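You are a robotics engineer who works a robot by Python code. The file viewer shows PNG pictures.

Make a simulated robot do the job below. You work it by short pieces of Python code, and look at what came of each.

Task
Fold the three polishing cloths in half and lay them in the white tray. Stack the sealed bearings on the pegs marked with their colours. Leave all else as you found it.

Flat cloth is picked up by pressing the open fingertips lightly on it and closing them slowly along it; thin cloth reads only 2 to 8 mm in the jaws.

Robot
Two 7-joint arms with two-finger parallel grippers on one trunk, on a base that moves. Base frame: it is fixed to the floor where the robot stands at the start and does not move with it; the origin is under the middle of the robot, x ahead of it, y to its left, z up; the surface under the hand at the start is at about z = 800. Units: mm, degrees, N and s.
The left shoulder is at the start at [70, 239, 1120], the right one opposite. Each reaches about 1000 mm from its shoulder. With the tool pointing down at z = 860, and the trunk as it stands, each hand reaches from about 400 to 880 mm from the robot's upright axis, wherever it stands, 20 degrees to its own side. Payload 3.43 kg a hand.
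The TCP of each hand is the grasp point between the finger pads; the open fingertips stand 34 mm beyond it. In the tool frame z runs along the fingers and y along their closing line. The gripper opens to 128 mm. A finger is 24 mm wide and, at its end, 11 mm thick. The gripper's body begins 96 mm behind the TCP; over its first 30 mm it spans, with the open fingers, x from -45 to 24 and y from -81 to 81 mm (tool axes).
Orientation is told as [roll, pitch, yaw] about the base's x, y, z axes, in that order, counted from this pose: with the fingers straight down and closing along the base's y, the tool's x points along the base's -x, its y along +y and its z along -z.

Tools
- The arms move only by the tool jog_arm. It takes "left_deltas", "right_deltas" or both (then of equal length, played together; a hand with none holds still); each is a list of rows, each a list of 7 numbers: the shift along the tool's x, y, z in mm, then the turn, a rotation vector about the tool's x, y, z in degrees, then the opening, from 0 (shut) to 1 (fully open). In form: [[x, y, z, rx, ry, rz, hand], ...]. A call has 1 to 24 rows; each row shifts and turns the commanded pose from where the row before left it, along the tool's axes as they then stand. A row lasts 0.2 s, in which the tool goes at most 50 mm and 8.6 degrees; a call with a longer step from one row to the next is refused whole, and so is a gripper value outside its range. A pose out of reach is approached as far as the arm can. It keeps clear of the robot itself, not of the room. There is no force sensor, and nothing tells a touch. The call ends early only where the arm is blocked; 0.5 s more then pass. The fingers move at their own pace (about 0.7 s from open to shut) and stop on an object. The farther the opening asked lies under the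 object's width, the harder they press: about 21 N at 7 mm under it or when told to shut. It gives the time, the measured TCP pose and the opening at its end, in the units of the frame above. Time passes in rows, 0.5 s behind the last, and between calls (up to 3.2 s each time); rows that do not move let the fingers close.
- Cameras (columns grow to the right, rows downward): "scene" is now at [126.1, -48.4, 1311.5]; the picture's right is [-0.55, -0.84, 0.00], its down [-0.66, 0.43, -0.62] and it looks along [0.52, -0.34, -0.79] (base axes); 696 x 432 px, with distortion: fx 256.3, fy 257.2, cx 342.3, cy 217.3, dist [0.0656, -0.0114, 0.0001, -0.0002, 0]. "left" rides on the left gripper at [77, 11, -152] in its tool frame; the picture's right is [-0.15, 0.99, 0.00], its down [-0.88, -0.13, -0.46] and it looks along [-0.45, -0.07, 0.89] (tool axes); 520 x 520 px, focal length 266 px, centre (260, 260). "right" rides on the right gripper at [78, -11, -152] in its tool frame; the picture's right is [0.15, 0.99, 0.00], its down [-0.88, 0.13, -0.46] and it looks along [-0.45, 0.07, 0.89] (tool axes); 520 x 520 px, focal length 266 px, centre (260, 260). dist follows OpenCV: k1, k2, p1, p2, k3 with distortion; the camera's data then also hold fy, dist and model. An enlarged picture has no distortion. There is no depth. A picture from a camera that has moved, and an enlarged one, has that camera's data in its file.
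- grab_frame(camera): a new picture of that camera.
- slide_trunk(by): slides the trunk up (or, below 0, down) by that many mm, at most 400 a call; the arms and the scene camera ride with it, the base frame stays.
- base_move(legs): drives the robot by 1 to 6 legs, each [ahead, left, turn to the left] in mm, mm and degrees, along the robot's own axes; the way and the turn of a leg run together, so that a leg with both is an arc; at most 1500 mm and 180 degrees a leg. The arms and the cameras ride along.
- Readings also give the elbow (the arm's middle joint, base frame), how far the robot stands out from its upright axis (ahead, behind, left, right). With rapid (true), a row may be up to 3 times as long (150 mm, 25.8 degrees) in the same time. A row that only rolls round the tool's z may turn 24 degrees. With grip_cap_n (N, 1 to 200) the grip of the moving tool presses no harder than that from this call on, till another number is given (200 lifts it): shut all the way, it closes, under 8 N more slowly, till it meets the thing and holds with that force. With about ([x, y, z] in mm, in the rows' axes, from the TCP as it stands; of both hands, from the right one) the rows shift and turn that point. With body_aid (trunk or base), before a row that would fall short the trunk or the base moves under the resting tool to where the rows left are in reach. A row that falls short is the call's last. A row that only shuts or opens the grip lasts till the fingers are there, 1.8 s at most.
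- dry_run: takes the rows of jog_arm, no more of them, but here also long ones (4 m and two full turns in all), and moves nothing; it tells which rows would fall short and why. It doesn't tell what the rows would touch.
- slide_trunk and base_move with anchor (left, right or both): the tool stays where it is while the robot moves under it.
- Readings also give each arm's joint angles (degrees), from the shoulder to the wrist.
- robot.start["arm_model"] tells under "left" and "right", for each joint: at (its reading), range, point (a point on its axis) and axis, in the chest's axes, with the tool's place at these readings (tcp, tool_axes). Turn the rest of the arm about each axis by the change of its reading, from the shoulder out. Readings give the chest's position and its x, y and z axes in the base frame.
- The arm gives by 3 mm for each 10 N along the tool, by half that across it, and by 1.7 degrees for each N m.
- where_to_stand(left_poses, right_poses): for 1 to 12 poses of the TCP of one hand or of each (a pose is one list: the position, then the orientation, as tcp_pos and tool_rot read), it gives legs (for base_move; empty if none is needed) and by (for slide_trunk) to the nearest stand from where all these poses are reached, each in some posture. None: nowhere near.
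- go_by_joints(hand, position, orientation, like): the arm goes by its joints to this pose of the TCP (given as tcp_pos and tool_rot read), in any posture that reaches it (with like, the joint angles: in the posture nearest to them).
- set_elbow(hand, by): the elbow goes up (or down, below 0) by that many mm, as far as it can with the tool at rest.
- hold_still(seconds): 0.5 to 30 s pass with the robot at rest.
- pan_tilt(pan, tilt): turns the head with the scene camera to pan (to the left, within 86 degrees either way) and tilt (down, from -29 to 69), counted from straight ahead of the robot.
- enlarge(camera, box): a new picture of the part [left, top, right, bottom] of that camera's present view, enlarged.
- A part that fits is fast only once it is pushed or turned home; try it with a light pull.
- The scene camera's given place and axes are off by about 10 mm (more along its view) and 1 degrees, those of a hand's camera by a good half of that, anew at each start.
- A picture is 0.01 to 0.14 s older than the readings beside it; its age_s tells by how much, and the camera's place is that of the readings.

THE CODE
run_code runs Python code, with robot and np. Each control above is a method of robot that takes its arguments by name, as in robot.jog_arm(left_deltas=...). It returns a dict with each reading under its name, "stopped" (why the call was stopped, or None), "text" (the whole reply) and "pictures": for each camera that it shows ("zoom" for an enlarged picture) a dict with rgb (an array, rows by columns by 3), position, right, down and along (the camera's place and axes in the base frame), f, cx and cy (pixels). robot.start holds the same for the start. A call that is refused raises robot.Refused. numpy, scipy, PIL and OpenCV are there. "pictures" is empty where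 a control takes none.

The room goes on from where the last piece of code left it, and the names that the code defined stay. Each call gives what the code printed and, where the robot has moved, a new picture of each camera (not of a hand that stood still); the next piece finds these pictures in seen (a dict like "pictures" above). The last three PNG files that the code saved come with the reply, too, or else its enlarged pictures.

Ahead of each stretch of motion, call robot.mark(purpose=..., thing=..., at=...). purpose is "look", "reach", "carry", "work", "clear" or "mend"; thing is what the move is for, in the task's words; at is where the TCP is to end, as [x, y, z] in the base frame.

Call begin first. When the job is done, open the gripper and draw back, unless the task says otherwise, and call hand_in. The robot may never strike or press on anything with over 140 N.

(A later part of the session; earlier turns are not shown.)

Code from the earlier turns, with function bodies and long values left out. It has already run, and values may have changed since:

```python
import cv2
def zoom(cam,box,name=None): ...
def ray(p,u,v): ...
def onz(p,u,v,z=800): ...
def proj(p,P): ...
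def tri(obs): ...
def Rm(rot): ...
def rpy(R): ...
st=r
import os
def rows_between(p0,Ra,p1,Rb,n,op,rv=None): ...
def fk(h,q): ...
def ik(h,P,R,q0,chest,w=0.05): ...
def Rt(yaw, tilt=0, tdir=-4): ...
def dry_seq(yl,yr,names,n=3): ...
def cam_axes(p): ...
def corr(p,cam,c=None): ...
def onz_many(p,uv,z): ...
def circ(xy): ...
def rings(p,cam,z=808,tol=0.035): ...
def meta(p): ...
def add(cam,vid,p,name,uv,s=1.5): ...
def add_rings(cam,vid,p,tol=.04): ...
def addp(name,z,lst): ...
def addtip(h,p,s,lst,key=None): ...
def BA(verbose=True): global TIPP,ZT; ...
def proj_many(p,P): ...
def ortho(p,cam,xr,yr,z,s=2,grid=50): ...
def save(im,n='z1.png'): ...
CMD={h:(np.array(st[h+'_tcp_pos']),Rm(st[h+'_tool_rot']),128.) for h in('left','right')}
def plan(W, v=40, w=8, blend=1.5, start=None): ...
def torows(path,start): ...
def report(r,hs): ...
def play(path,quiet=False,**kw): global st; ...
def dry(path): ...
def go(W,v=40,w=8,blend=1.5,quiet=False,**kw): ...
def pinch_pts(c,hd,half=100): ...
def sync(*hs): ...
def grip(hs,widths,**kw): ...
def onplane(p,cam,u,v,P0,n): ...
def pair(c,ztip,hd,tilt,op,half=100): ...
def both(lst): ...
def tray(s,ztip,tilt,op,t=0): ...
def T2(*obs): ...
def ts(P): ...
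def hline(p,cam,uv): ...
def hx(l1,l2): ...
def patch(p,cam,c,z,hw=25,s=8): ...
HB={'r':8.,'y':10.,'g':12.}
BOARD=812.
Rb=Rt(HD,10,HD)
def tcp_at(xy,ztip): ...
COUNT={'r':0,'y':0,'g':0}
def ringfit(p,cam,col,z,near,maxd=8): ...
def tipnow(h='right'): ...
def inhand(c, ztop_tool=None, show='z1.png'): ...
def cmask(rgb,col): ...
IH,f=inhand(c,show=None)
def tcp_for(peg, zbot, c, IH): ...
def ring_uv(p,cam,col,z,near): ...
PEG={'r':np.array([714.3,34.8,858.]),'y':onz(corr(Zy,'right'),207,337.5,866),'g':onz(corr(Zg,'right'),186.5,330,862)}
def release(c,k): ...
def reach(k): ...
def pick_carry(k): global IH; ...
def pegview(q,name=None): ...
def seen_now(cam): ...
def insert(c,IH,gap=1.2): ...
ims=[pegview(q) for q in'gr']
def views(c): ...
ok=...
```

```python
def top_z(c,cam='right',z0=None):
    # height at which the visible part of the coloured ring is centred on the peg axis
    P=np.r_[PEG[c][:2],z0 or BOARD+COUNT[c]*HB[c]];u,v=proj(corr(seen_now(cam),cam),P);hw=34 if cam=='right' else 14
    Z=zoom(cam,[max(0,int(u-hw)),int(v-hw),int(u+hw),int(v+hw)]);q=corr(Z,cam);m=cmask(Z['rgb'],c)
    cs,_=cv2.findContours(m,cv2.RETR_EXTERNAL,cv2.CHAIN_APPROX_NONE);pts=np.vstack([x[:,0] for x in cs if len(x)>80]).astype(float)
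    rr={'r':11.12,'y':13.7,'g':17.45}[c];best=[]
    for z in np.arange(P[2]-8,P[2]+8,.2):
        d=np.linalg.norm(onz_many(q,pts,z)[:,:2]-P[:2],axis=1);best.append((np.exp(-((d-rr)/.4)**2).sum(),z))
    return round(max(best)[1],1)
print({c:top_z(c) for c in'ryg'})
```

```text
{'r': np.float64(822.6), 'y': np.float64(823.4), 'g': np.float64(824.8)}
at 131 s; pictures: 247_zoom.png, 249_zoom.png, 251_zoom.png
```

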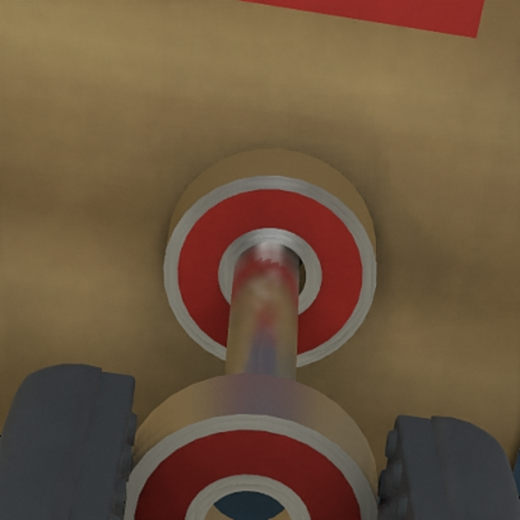

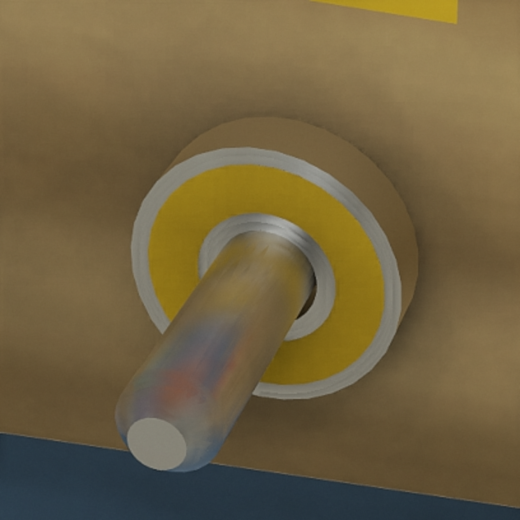

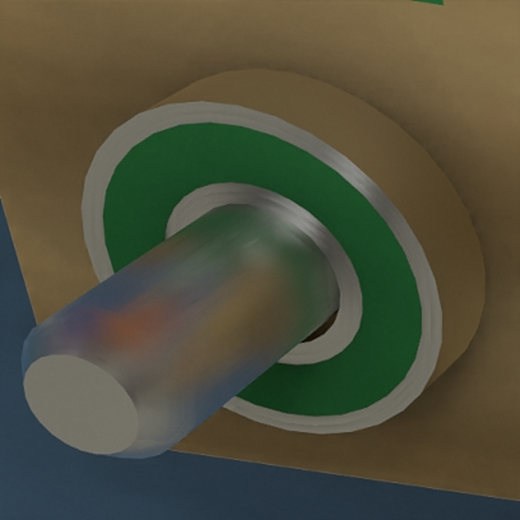

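```python
BOARD=814.
def cycle(held,nxt):
    c=held[0]
    ok=insert(c,IH,gap=0.);print('on',ok);os.replace('z1.png','z3.png')
    if not ok: return False
    release(c,held)
    if nxt is None: return True
    ok=reach(nxt) and pick_carry(nxt);print(ok);views(nxt[0]);return ok
cycle('r3','g3')
```

```text
7 rows, t 132.6
right [709.4  36.5 858.5] err [0.  0.5 0. ] [-0.  -0.1  0.2] w 24.4 q [93.6, 6.3, -100.5, 73.3, -93.5, 77.8, -108.8] elb [499.0, -255.0, 1141.0]
underside 822.0 seat 822.0 width 24.4
on True
12 rows, t 137.2
right [ 678.3 -261.9  838.1] err [-1.2 -0.3  0.8] [-0.2  0.2 -0.2] w 53.5 q [93.9, 42.2, -103.2, 95.6, -96.9, 73.9, -121.4] elb [409.0, -503.0, 1136.0]
tip [ 684.1 -262.4  804.6] ring (array([ 684.5, -262.1]), np.float64(17.369631438940363), np.float64(0.0561260062627098), 523)
width 39.1 in hand [-1.74, -0.87, 26.59] (array([ 684.6, -263. ]), np.float64(17.428505936561244), np.float64(0.052040091093718106), 632)
9 rows, t 141.1
right [ 699.4 -107.8  913.1] err [-0.  -0.2  0.2] [ 0.1 -0.1  0.1] w 39.1 q [98.7, 24.7, -99.3, 88.1, -91.4, 80.3, -113.1] elb [469.0, -389.0, 1175.0]
after carry [0.0, 0.0, -0.0] (array([ 705.7, -109. ]), np.float64(17.4645262252493), np.float64(0.0666450571278467), 631)
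True
at 141 s; pictures: scene, right, z3.png, z1.png, z2.png
```

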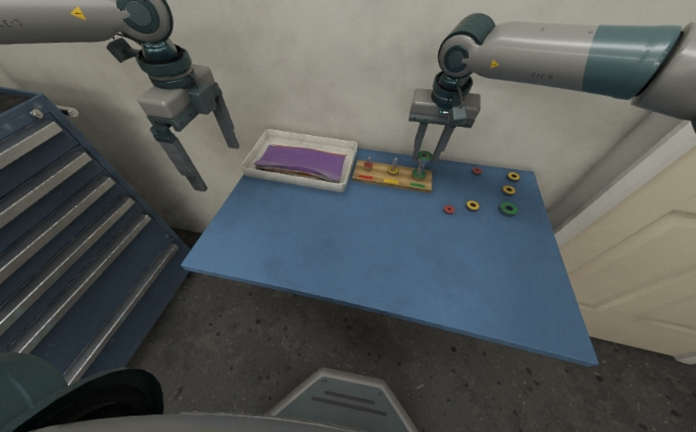

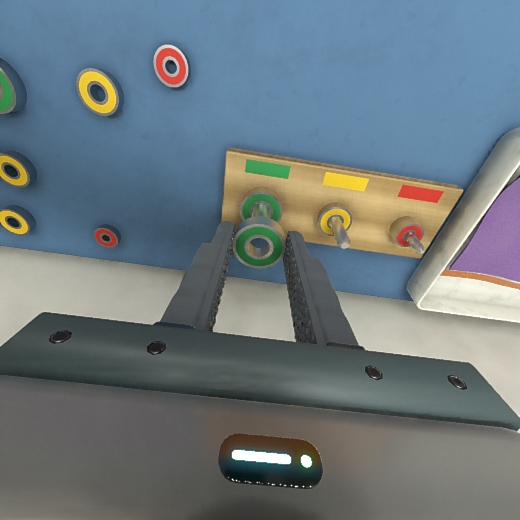

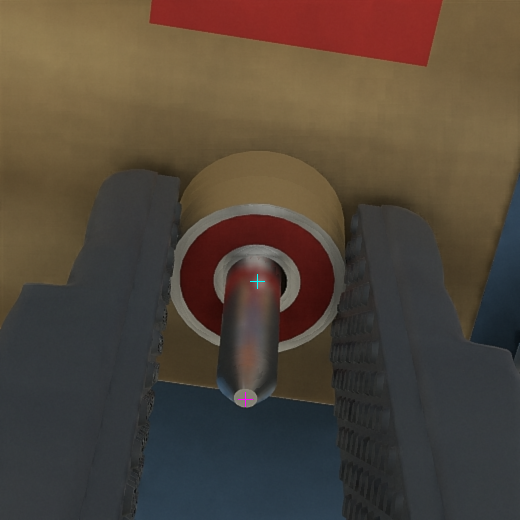

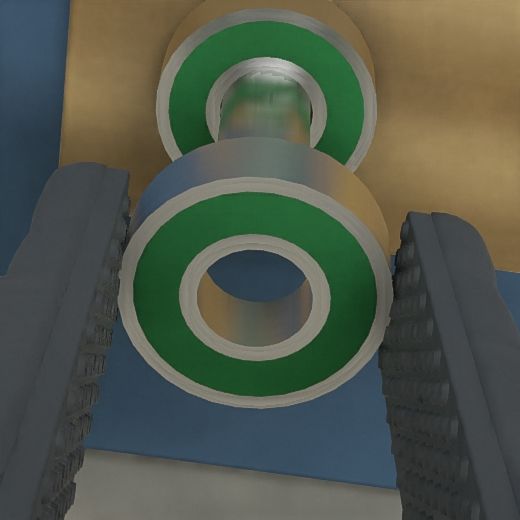

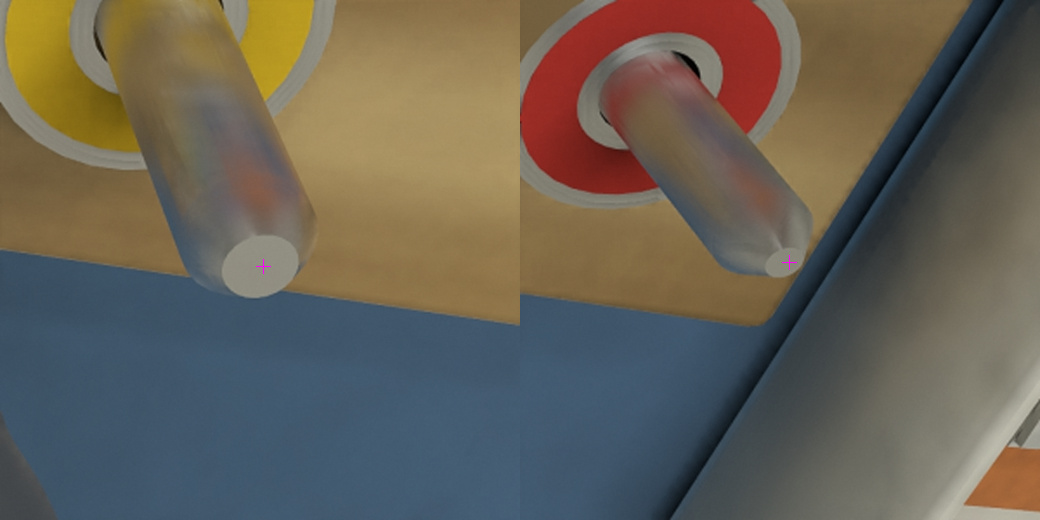

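```python
cycle('g3','r2')
```

```text
7 rows, t 142.9
right [ 699.7 -108.3  864.2] err [ 0.3 -0.6  0.3] [ 0.2 -0.   0.1] w 39.1 q [95.2, 24.5, -101.7, 88.0, -94.4, 76.4, -112.2] elb [472.0, -388.0, 1151.0]
underside 826.3 seat 826.0 width 39.1
on True
8 rows, t 147.1
right [ 597.  -186.5  837. ] err [-0.5  0.4  0.5] [ 0.1 -0.  -0.3] w 40.2 q [94.9, 39.6, -104.4, 112.1, -100.9, 75.7, -101.8] elb [420.0, -488.0, 1142.0]
tip [ 602.9 -186.8  803.5] ring (array([ 602.9, -187.4]), np.float64(11.09078964882954), np.float64(0.05842731272681803), 332)
width 24.9 in hand [-1.08, -1.01, 29.53] (array([ 603.1, -187.5]), np.float64(11.099078389285728), np.float64(0.04764569345658468), 398)
12 rows, t 150.8
right [707.6  36.3 908.1] err [-0.6  0.1  0.2] [0.  0.  0.1] w 24.8 q [97.2, 6.7, -98.3, 73.8, -90.7, 81.3, -109.4] elb [496.0, -257.0, 1169.0]
after carry [0.1, -0.1, -0.02] (array([713.6,  34.8]), np.float64(11.137615609704692), np.float64(0.05466301061017862), 400)
True
at 151 s; pictures: scene, right, z3.png, z1.png, z2.png
```

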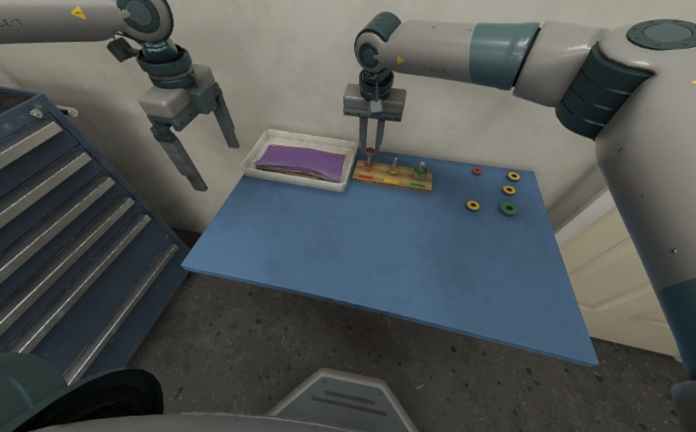

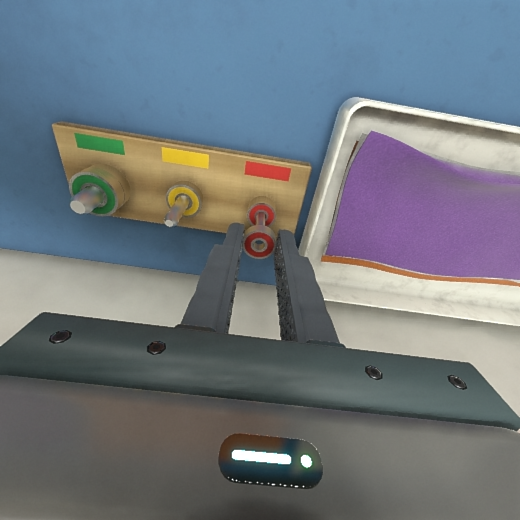

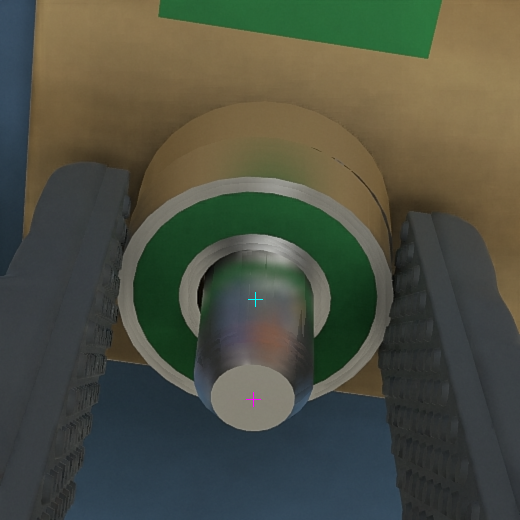

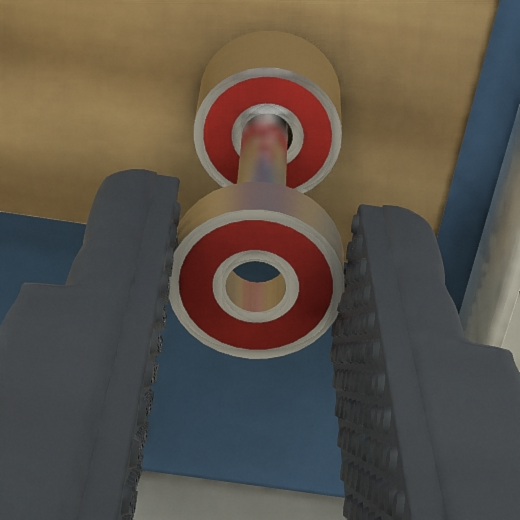

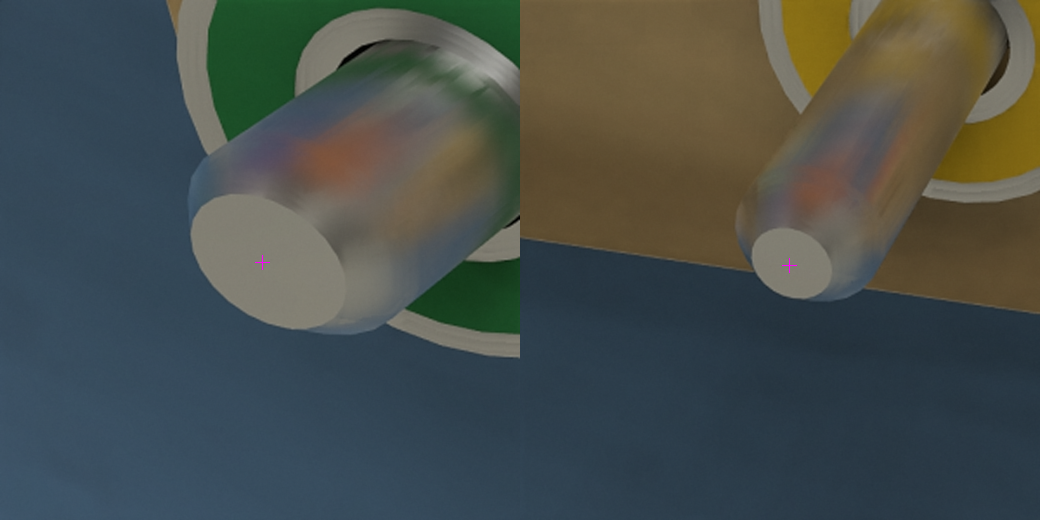

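```python
cycle('r2','y1')
```

```text
7 rows, t 152.6
right [708.7  36.4 867.3] err [0.4 0.1 0.4] [0.  0.  0.2] w 24.8 q [94.1, 6.4, -99.9, 73.5, -93.1, 78.7, -108.9] elb [499.0, -256.0, 1145.0]
underside 830.4 seat 830.0 width 24.8
on True
12 rows, t 157.0
right [ 618.7 -246.4  836.6] err [-1.1  0.1 -0.3] [-0.  -0.1 -0.3] w 45.8 q [95.0, 45.4, -104.5, 108.5, -100.0, 74.5, -111.3] elb [393.0, -522.0, 1138.0]
tip [ 624.7 -246.8  803.1] ring (array([ 625.1, -247.3]), np.float64(13.648990729915662), np.float64(0.05622868394420906), 410)
width 31.0 in hand [-1.79, -1.14, 27.24] (array([ 625.1, -248. ]), np.float64(13.694256931888734), np.float64(0.04684545225035448), 493)
11 rows, t 160.5
right [703.4 -35.8 915.9] err [-0.2 -0.3  0.4] [ 0.3 -0.   0.2] w 31.0 q [98.4, 16.1, -98.5, 82.1, -90.6, 81.0, -110.5] elb [487.0, -327.0, 1175.0]
after carry [-0.14, 0.28, 0.03] (array([710. , -36.9]), np.float64(13.704927058505387), np.float64(0.05163807788325495), 494)
True
at 161 s; pictures: scene, right, z3.png, z1.png, z2.png
```

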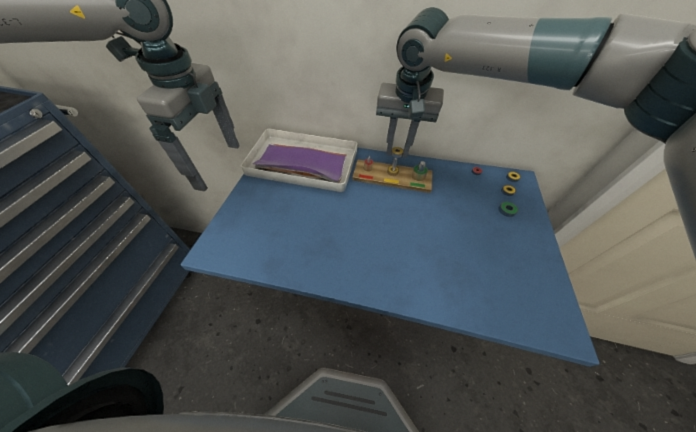

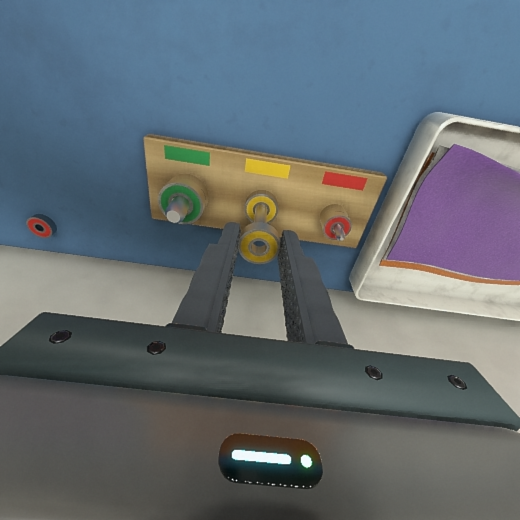

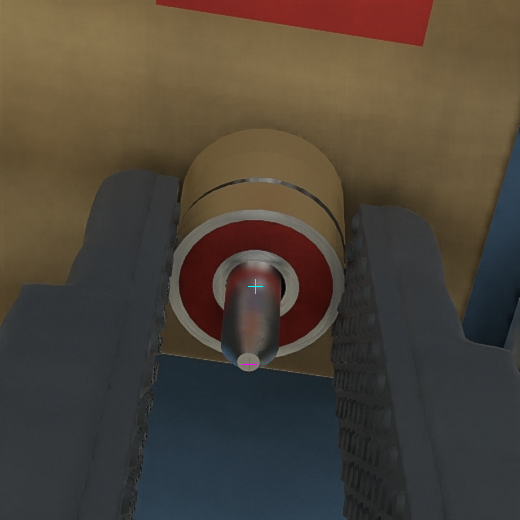

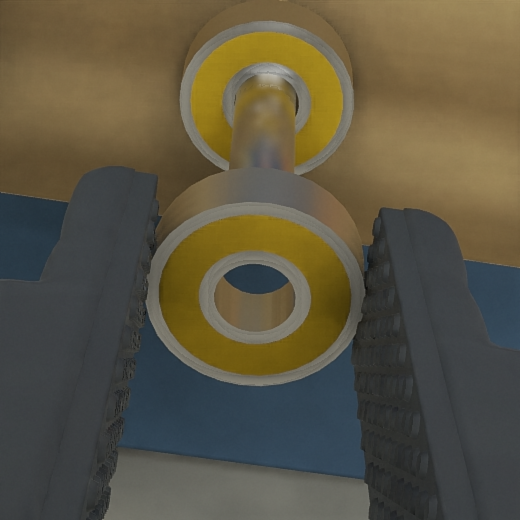

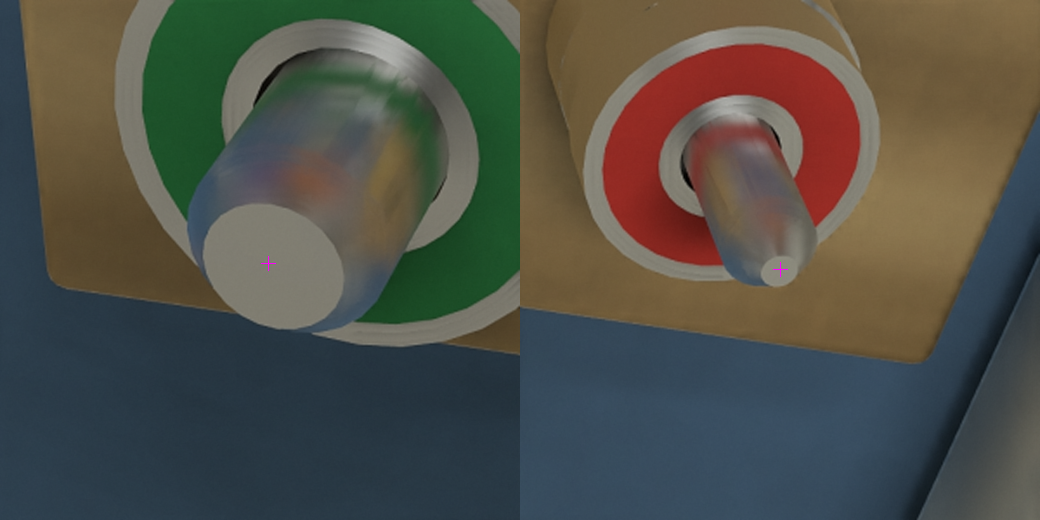

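```python
cycle('y1','r4')
```

```text
8 rows, t 162.5
right [703.2 -35.3 860.8] err [-0.3  0.5  0.3] [-0.3 -0.1  0.1] w 31.0 q [94.7, 15.5, -101.5, 82.1, -94.0, 77.1, -109.2] elb [491.0, -323.0, 1149.0]
underside 824.3 seat 824.0 width 31.0
on True
11 rows, t 166.8
right [ 759.  -277.   835.8] err [-1.1 -0.5 -0.7] [ 0.1  0.1 -0.3] w 40.0 q [91.8, 35.5, -101.3, 75.6, -93.1, 73.1, -135.0] elb [437.0, -462.0, 1125.0]
tip [ 764.8 -277.3  802.3] ring (array([ 764.4, -277.2]), np.float64(11.114051301470157), np.float64(0.05861601864718407), 334)
width 24.8 in hand [-0.64, -0.94, 28.22] (array([ 764.5, -277.9]), np.float64(11.112267525855726), np.float64(0.05150249026475162), 401)
13 rows, t 170.6
right [707.6  35.9 907. ] err [-1.2 -0.2  0.3] [ 0.2 -0.2  0.1] w 24.6 q [97.4, 6.8, -98.5, 74.1, -90.7, 80.9, -109.2] elb [496.0, -258.0, 1168.0]
after carry [0.0, -0.03, -0.0] (array([713.2,  34.7]), np.float64(11.136029662238315), np.float64(0.05527503848861724), 400)
True
at 171 s; pictures: scene, right, z3.png, z1.png, z2.png
```

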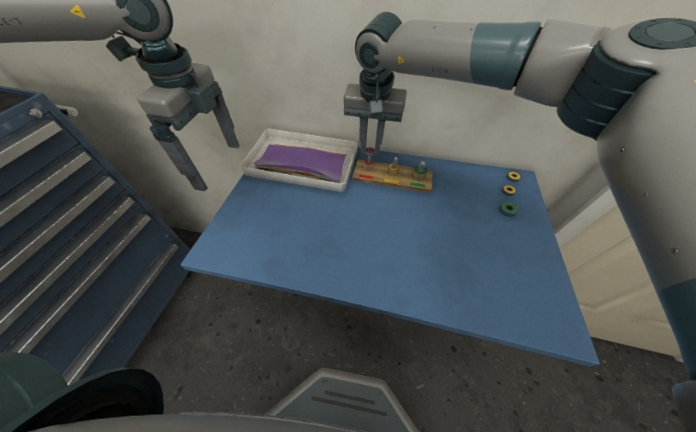

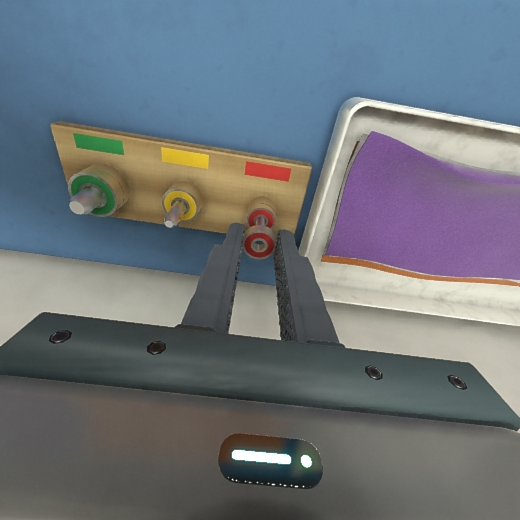

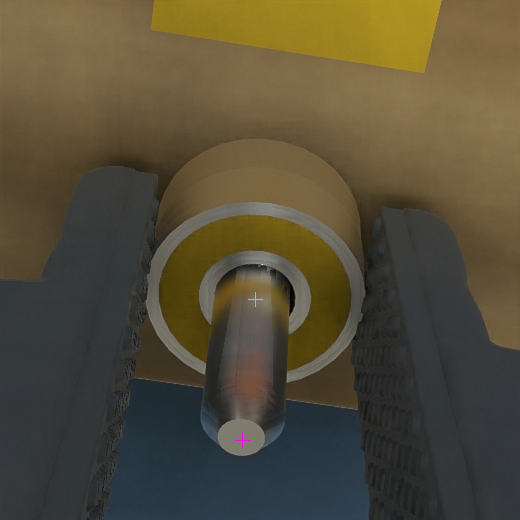

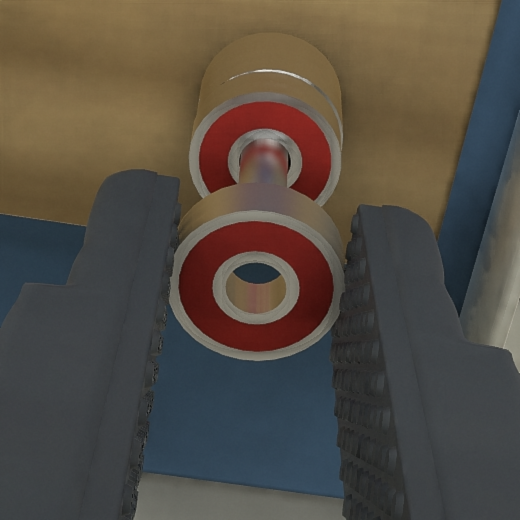

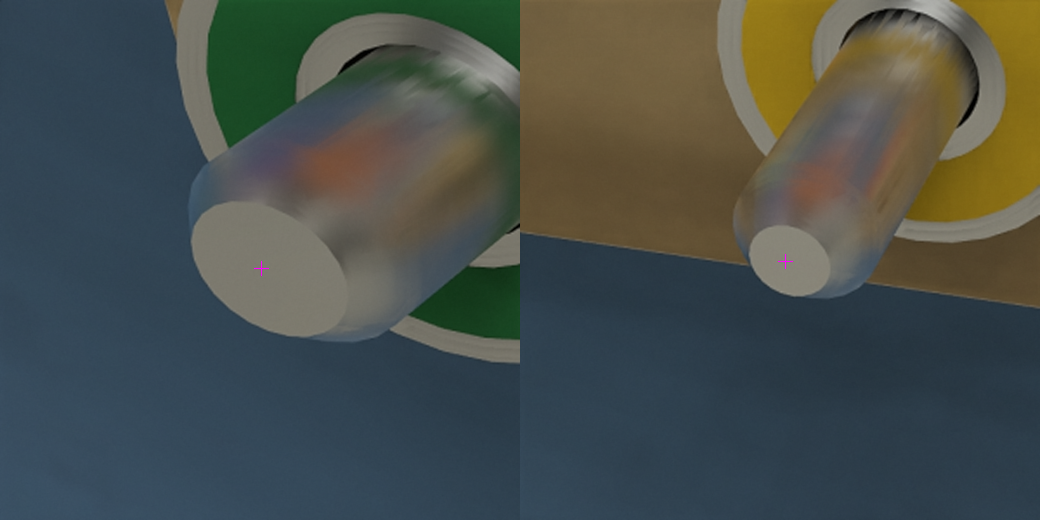

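```python
cycle('r4','g2')
```

```text
6 rows, t 172.3
right [709.2  35.6 873.8] err [ 0.4 -0.5  0.1] [0.  0.4 0.2] w 24.6 q [94.8, 6.4, -99.7, 73.1, -92.1, 79.2, -109.5] elb [498.0, -256.0, 1149.0]
underside 838.1 seat 838.0 width 24.6
on True
14 rows, t 177.4
right [ 620.2 -332.   838.4] err [-1.7 -0.7  1.1] [-0.1 -0.2 -0.2] w 53.5 q [95.8, 54.3, -105.4, 106.6, -98.8, 73.1, -122.3] elb [345.0, -569.0, 1138.0]
tip [ 626.2 -332.4  804.9] ring (array([ 627.1, -331.8]), np.float64(17.37475249635678), np.float64(0.058380248747377204), 521)
width 38.4 in hand [-2.36, -0.82, 27.24] (array([ 626.9, -332. ]), np.float64(17.40727696692225), np.float64(0.05349812352648331), 627)
11 rows, t 180.8
right [ 698.6 -107.6  913.3] err [-0.1  0.1 -0.1] [-0.1 -0.3  0.2] w 38.2 q [99.0, 24.6, -99.7, 88.4, -91.4, 80.2, -112.8] elb [469.0, -389.0, 1177.0]
after carry [-0.03, -0.08, 0.01] (array([ 705.8, -109. ]), np.float64(17.45113645820215), np.float64(0.05633110416888084), 627)
True
at 181 s; pictures: scene, right, z3.png, z1.png, z2.png
```

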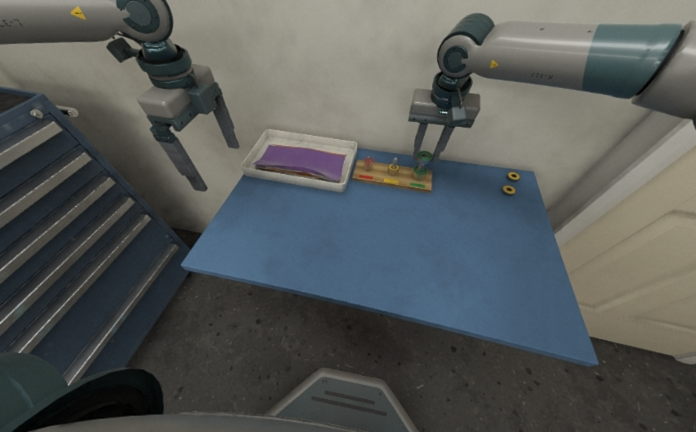

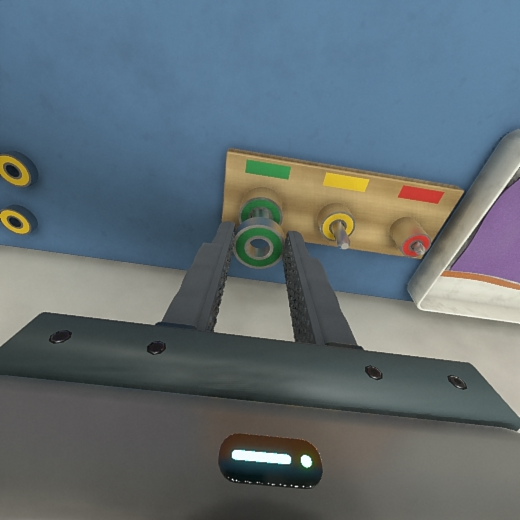

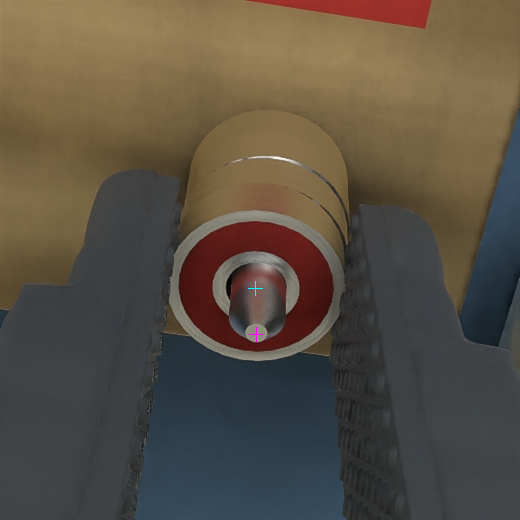

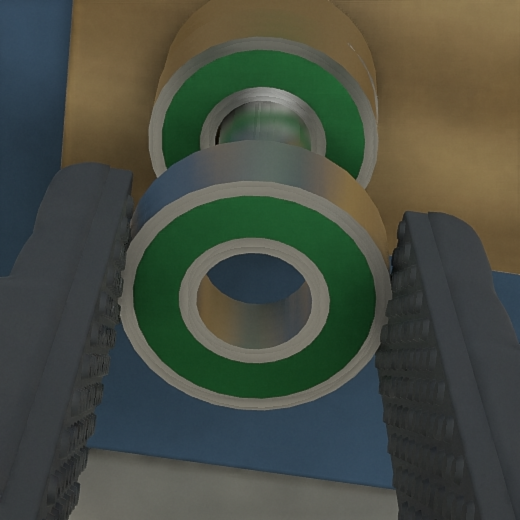

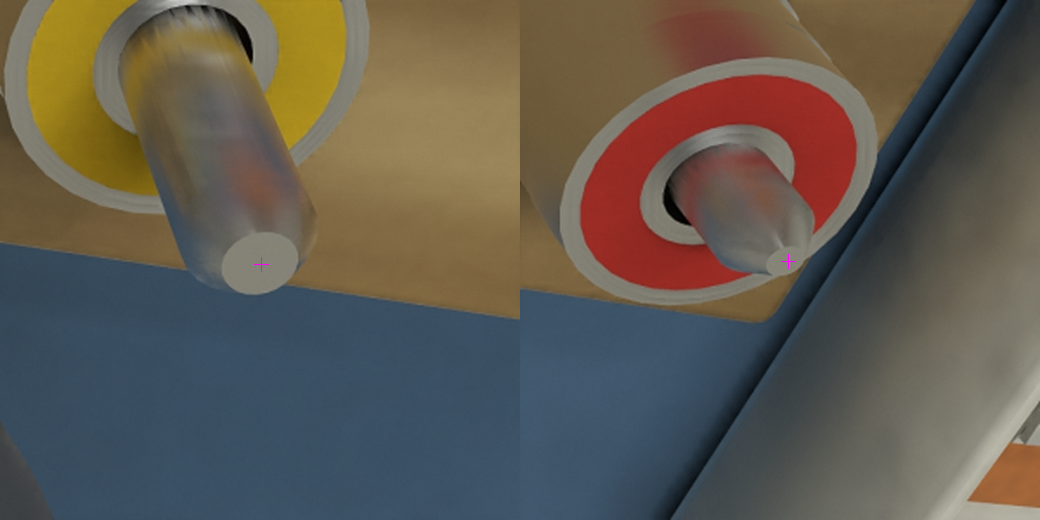

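```python
cycle('g2','y3')
```

```text
6 rows, t 182.4
right [ 698.9 -107.2  877.1] err [0.2 0.4 0.7] [ 0.1  0.4 -0.4] w 38.2 q [96.0, 24.4, -100.7, 87.8, -93.3, 78.0, -112.2] elb [472.0, -387.0, 1156.0]
underside 838.6 seat 838.0 width 38.2
on True
11 rows, t 187.5
right [ 693.  -348.5  837.1] err [ 1.2 -1.7  0.2] [ 0.1 -0.   0.1] w 46.2 q [93.4, 48.7, -102.8, 90.3, -95.1, 72.4, -133.8] elb [377.0, -540.0, 1131.0]
tip [ 698.9 -348.8  803.6] ring (array([ 696.4, -347.6]), np.float64(13.64999099582552), np.float64(0.05618412911389864), 414)
width 30.8 in hand [0.88, -0.98, 27.37] (array([ 696.6, -348.2]), np.float64(13.717120826881546), np.float64(0.11150881894516222), 504)
13 rows, t 192.9
right [705.8 -35.1 915.3] err [-0.4  0.7 -0.8] [-0.2  0.1  0.1] w 30.8 q [98.8, 15.5, -99.2, 81.2, -90.2, 80.9, -110.9] elb [487.0, -323.0, 1178.0]
after carry [-0.13, 0.02, 0.02] (array([709.7, -36.4]), np.float64(13.718498753484981), np.float64(0.050441086554694876), 500)
True
at 193 s; pictures: scene, right, z3.png, z1.png, z2.png
```

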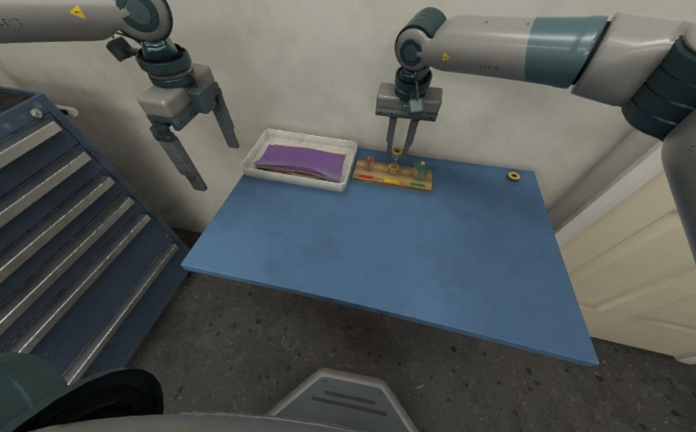

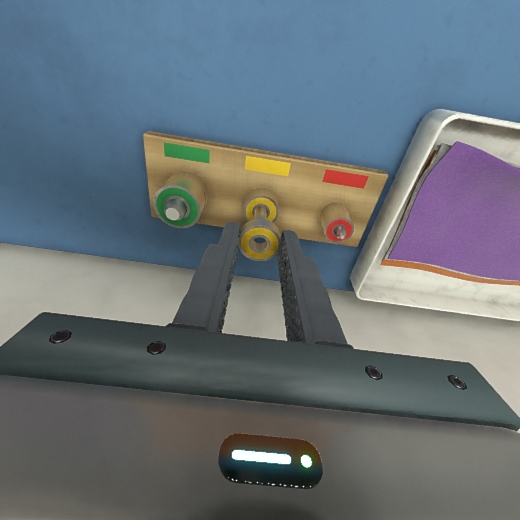

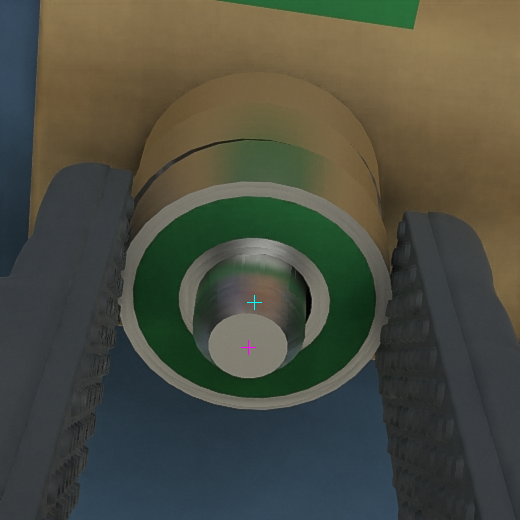

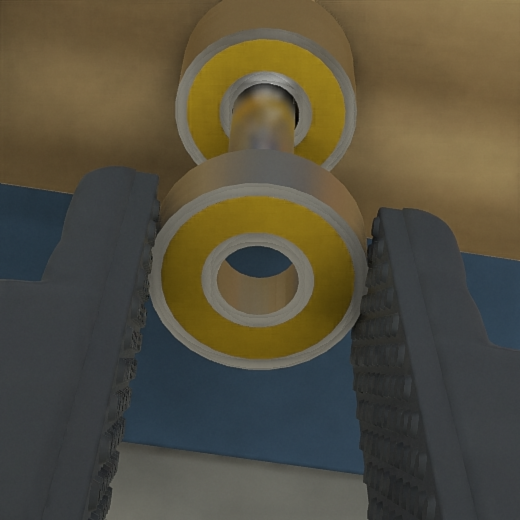

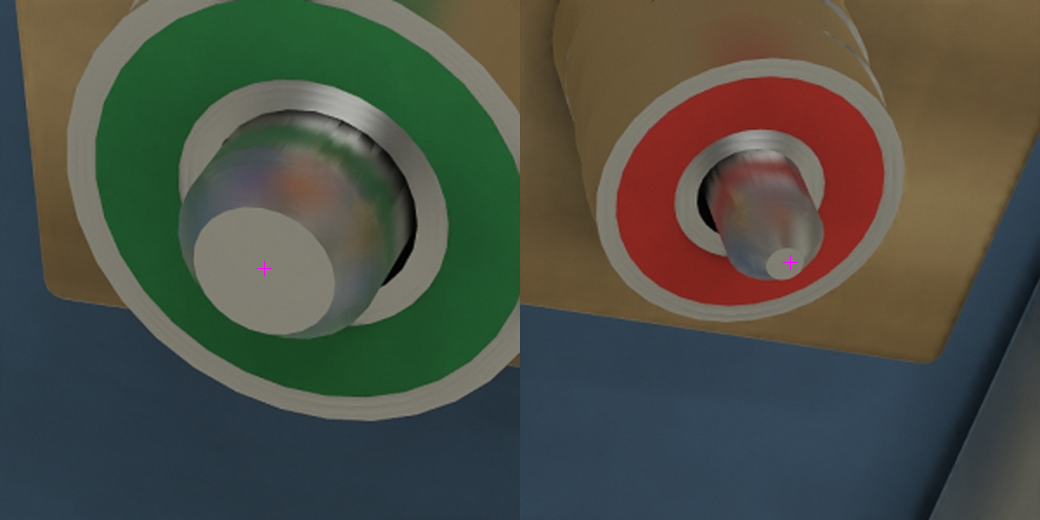

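```python
cycle('y3','y4')
```

```text
7 rows, t 194.7
right [706.5 -36.4 871.6] err [ 0.4 -0.5  0.5] [-0.1  0.1  0.1] w 30.8 q [95.4, 15.5, -100.7, 81.3, -93.0, 78.1, -110.2] elb [490.0, -323.0, 1152.0]
underside 834.5 seat 834.0 width 30.8
on True
13 rows, t 199.9
right [ 748.2 -371.7  836.3] err [-1.3 -1.1 -0.6] [ 0.   0.1 -0.3] w 45.8 q [91.6, 43.8, -100.8, 75.2, -92.4, 72.6, -143.9] elb [401.0, -513.0, 1123.0]
tip [ 754.  -372.1  802.8] ring (array([ 753.8, -371.4]), np.float64(13.658831875733089), np.float64(0.05641334925911356), 413)
width 30.4 in hand [-1.0, -1.0, 27.57] (array([ 753.8, -371.9]), np.float64(13.699274085064593), np.float64(0.04925401376191307), 495)
14 rows, t 204.4
right [703.3 -35.4 915.8] err [-1.   0.3 -0.2] [ 0.3 -0.   0.2] w 30.3 q [98.6, 16.0, -98.9, 82.1, -90.4, 80.7, -110.5] elb [487.0, -327.0, 1177.0]
after carry [-0.15, -0.0, 0.03] (array([709.2, -36.6]), np.float64(13.716301052016384), np.float64(0.04811436055351462), 496)
True
at 204 s; pictures: scene, z3.png, z1.png, z2.png
```

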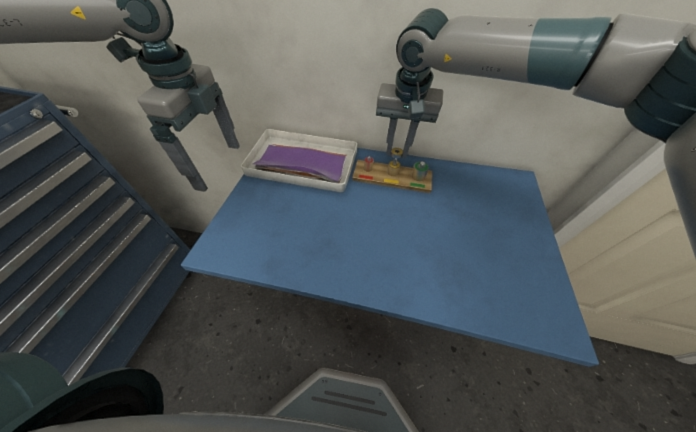

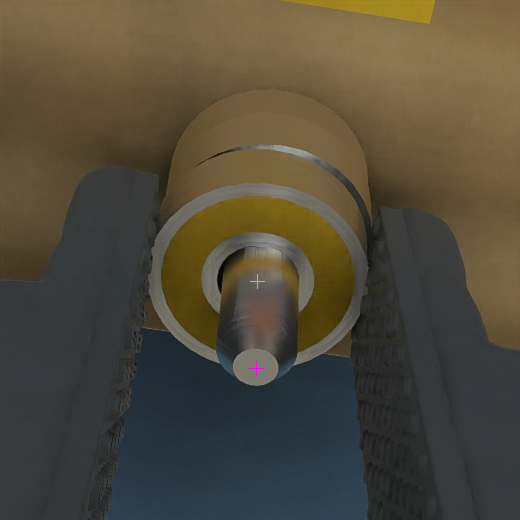

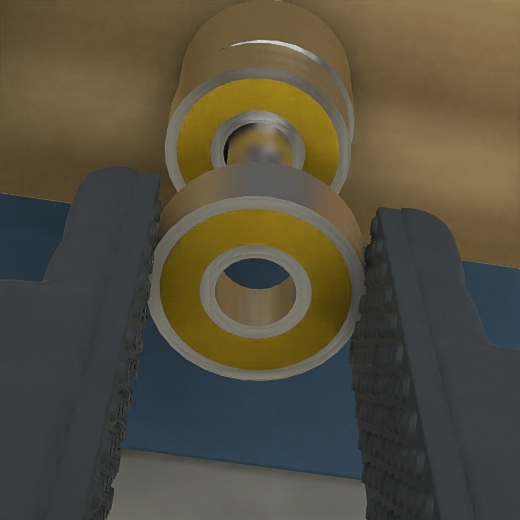

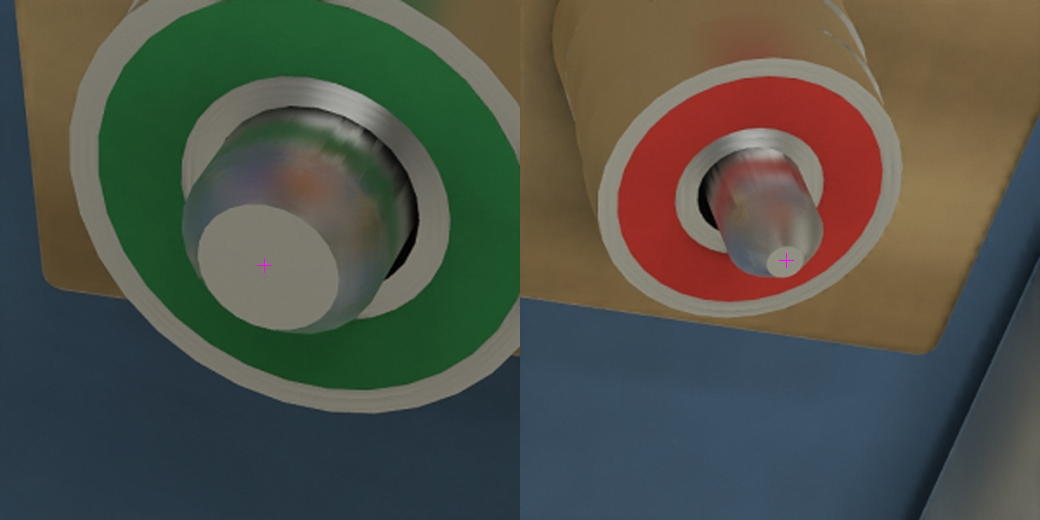

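```python
ok=insert('y',IH,gap=0.);print('on',ok);os.replace('z1.png','z3.png')
if ok:
    COUNT['y']+=1;P=CMD['right'][0];rest=np.array([590,-70,975.])
    robot.mark(purpose='clear',thing='yellow sealed bearing',at=[*map(float,rest)])
    p1=[(P,Rb,44.)]
    p2=plan({'right':[(P+[0,0,45],Rb,44),(rest,Rb,128)]},v=[24,36],blend=1.8,start={'right':p1[0]})
    play({'right':p1+p2['right']})
    F1=zoom('scene',[345,140,445,202]);save(F1['rgb'],'z1.png')
    F2=zoom('scene',[235,120,365,201]);save(F2['rgb'],'z2.png')
print(COUNT)
```

```text
6 rows, t 206.6
right [704.6 -35.6 881.2] err [0.4 0.1 0.2] [-0.2  0.   0.2] w 30.3 q [96.0, 15.6, -100.3, 81.8, -92.7, 78.7, -110.0] elb [490.0, -324.0, 1158.0]
underside 844.2 seat 844.0 width 30.3
on True
9 rows, t 209.3
right [590.1 -70.6 974.6] err [ 0.1 -0.6 -0.4] [-0.4 -0.1  0.2] w 127.8 q [105.8, 25.5, -96.8, 107.2, -86.7, 85.2, -95.7] elb [457.0, -395.0, 1225.0]
{'r': 4, 'y': 4, 'g': 3}
at 209 s; pictures: scene, right, z3.png, z1.png, z2.png
```

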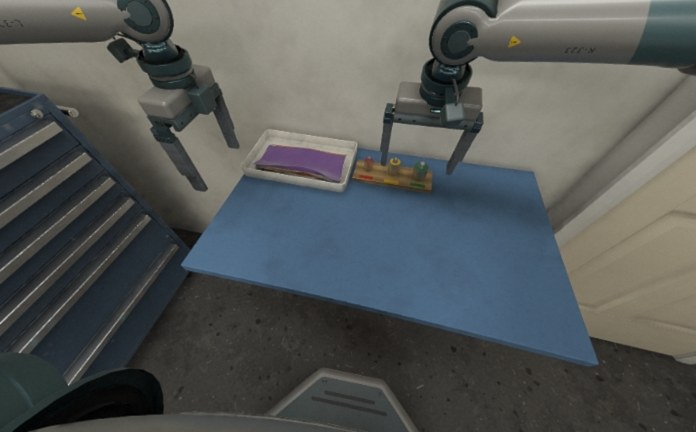

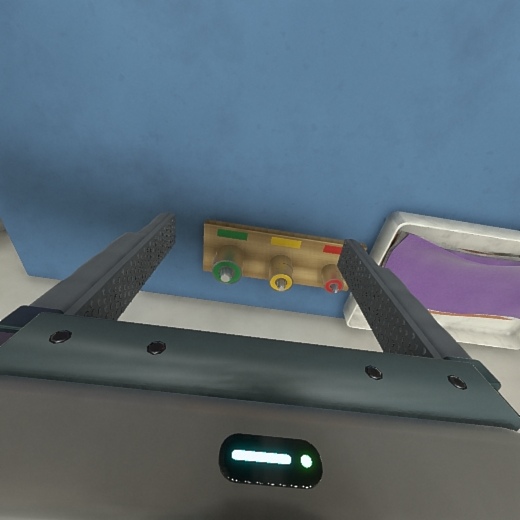

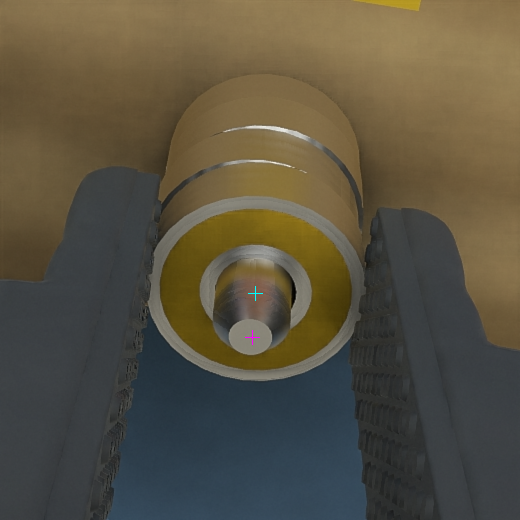

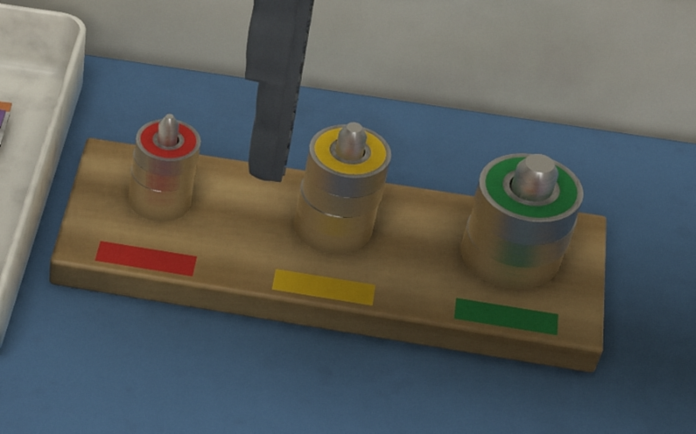

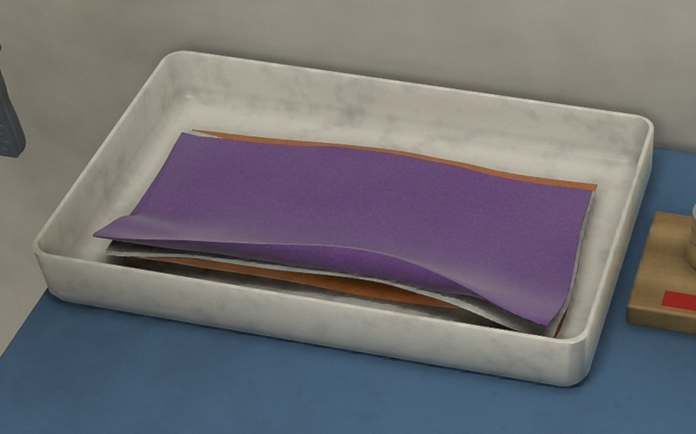

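```python
FLz=zoom('left',[345,120,520,295]);FRz=zoom('right',[365,195,520,350]);FL3=zoom('left',[430,135,510,215]);FL4=zoom('left',[365,145,435,215])
save(np.hstack([FLz['rgb'],FRz['rgb']]),'z1.png');save(np.hstack([FL4['rgb'],FL3['rgb']]),'z2.png')
for z in(840,845,850,855,860): print(z,ts(onz(corr(F2,'scene'),340,246,z)),ts(onz(corr(F2,'scene'),94,236,z-10)))
```

```text
840 [-58.3 -12.1 840. ] [-69.5 123.3 830. ]
845 [-63.6 -14.6 845. ] [-74.6 119.5 835. ]
850 [-69.  -17.1 850. ] [-79.7 115.6 840. ]
855 [-74.3 -19.6 855. ] [-84.8 111.8 845. ]
860 [-79.6 -22.  860. ] [-89.9 108.  850. ]
at 209 s; pictures: z1.png, z2.png
```

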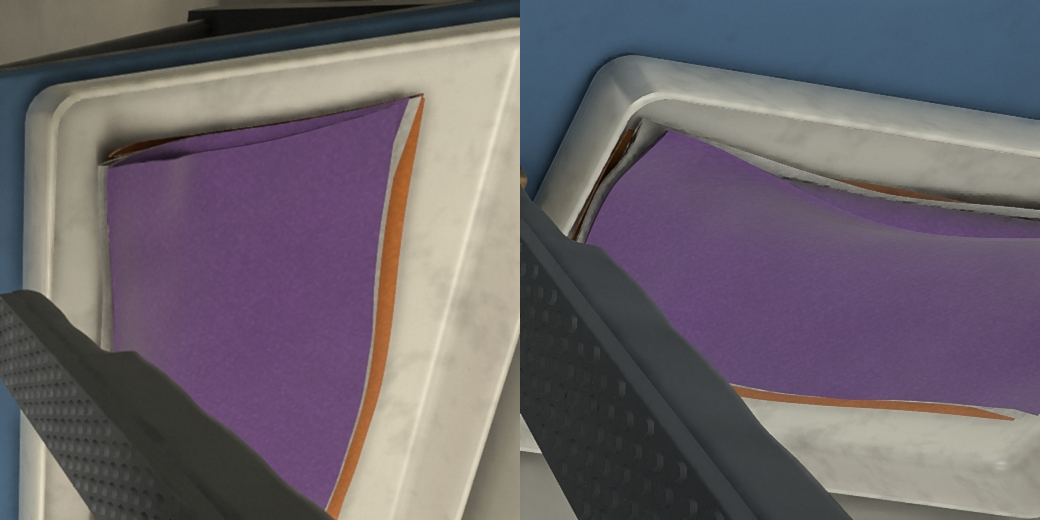

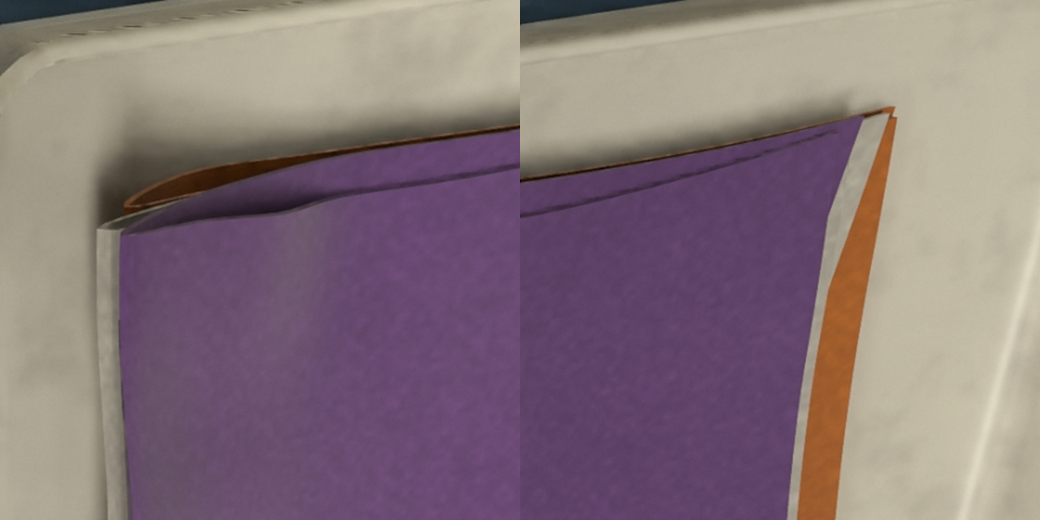

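```python
for n,r_ in (('fold left',T2(('scene',F2,94,236),('left',FL4,121,234))),('edge left',T2(('scene',F2,182,132),('left',FL3,343,115))),('fold right',T2(('scene',F2,545,327),('right',FRz,147,131))),('white fold left',T2(('scene',F2,104,252),('left',FL4,97,230)))):
    print(n,ts(r_[0]),r_[1])
G1=zoom('scene',[270,155,325,189]);G2=zoom('right',[440,235,520,315])
for z in(838,842,846,850,854):
    print(z,'scene',[ts(onz(corr(F2,'scene'),*q,z))[:2] for q in[(290,243),(340,246),(400,256)]],'right',[ts(onz(corr(FRz,'right'),*q,z))[:2] for q in[(350,222),(420,236),(510,238)]])
save(G1['rgb'],'z1.png');save(G2['rgb'],'z2.png')
```

```text
fold left [-72.5 121.1 832.9] [0.0, 0.0]
edge left [ 48.1 126.6 811.2] [0.1, 0.1]
fold right [ -75.5 -125.6  822.8] [0.1, 0.1]
white fold left [-71.1 119.5 820.9] [0.1, 0.1]
838 scene [array([-59.8,  15.1]), array([-56.2, -11.1]), array([-56.6, -43.9])] right [array([-58.9, -44.7]), array([-57.4, -15.8]), array([-62.3,  16.6])]
842 scene [array([-64. ,  12.9]), array([-60.4, -13.1]), array([-60.8, -45.6])] right [array([-61.2, -48.7]), array([-59.8, -20.3]), array([-64.6,  11.7])]
846 scene [array([-68.3,  10.7]), array([-64.7, -15.1]), array([-65.1, -47.3])] right [array([-63.6, -52.7]), array([-62.1, -24.7]), array([-66.8,   6.8])]
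850 scene [array([-72.5,   8.5]), array([-69. , -17.1]), array([-69.3, -49. ])] right [array([-65.9, -56.8]), array([-64.4, -29.2]), array([-69.1,   1.9])]
854 scene [array([-76.7,   6.3]), array([-73.2, -19.1]), array([-73.6, -50.8])] right [array([-68.2, -60.8]), array([-66.8, -33.6]), array([-71.4,  -3. ])]
at 209 s; pictures: z1.png, z2.png
```

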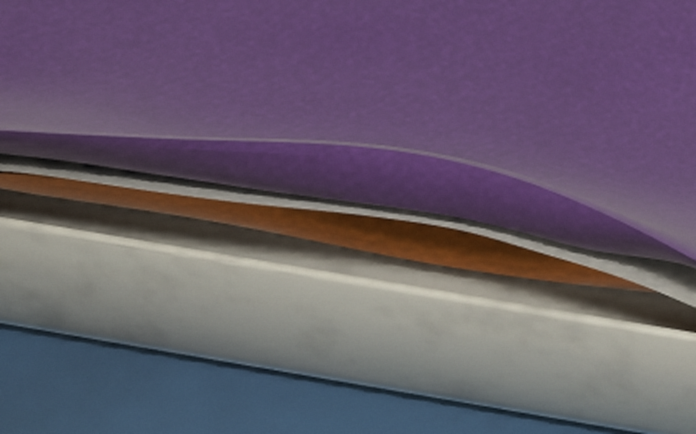

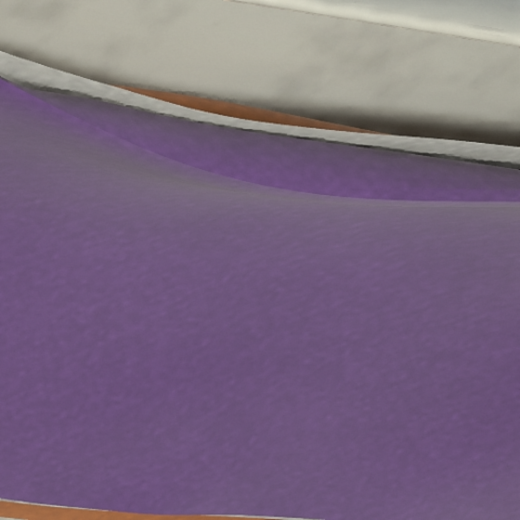

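Request:
hand_in()

```text
Handed in.
```

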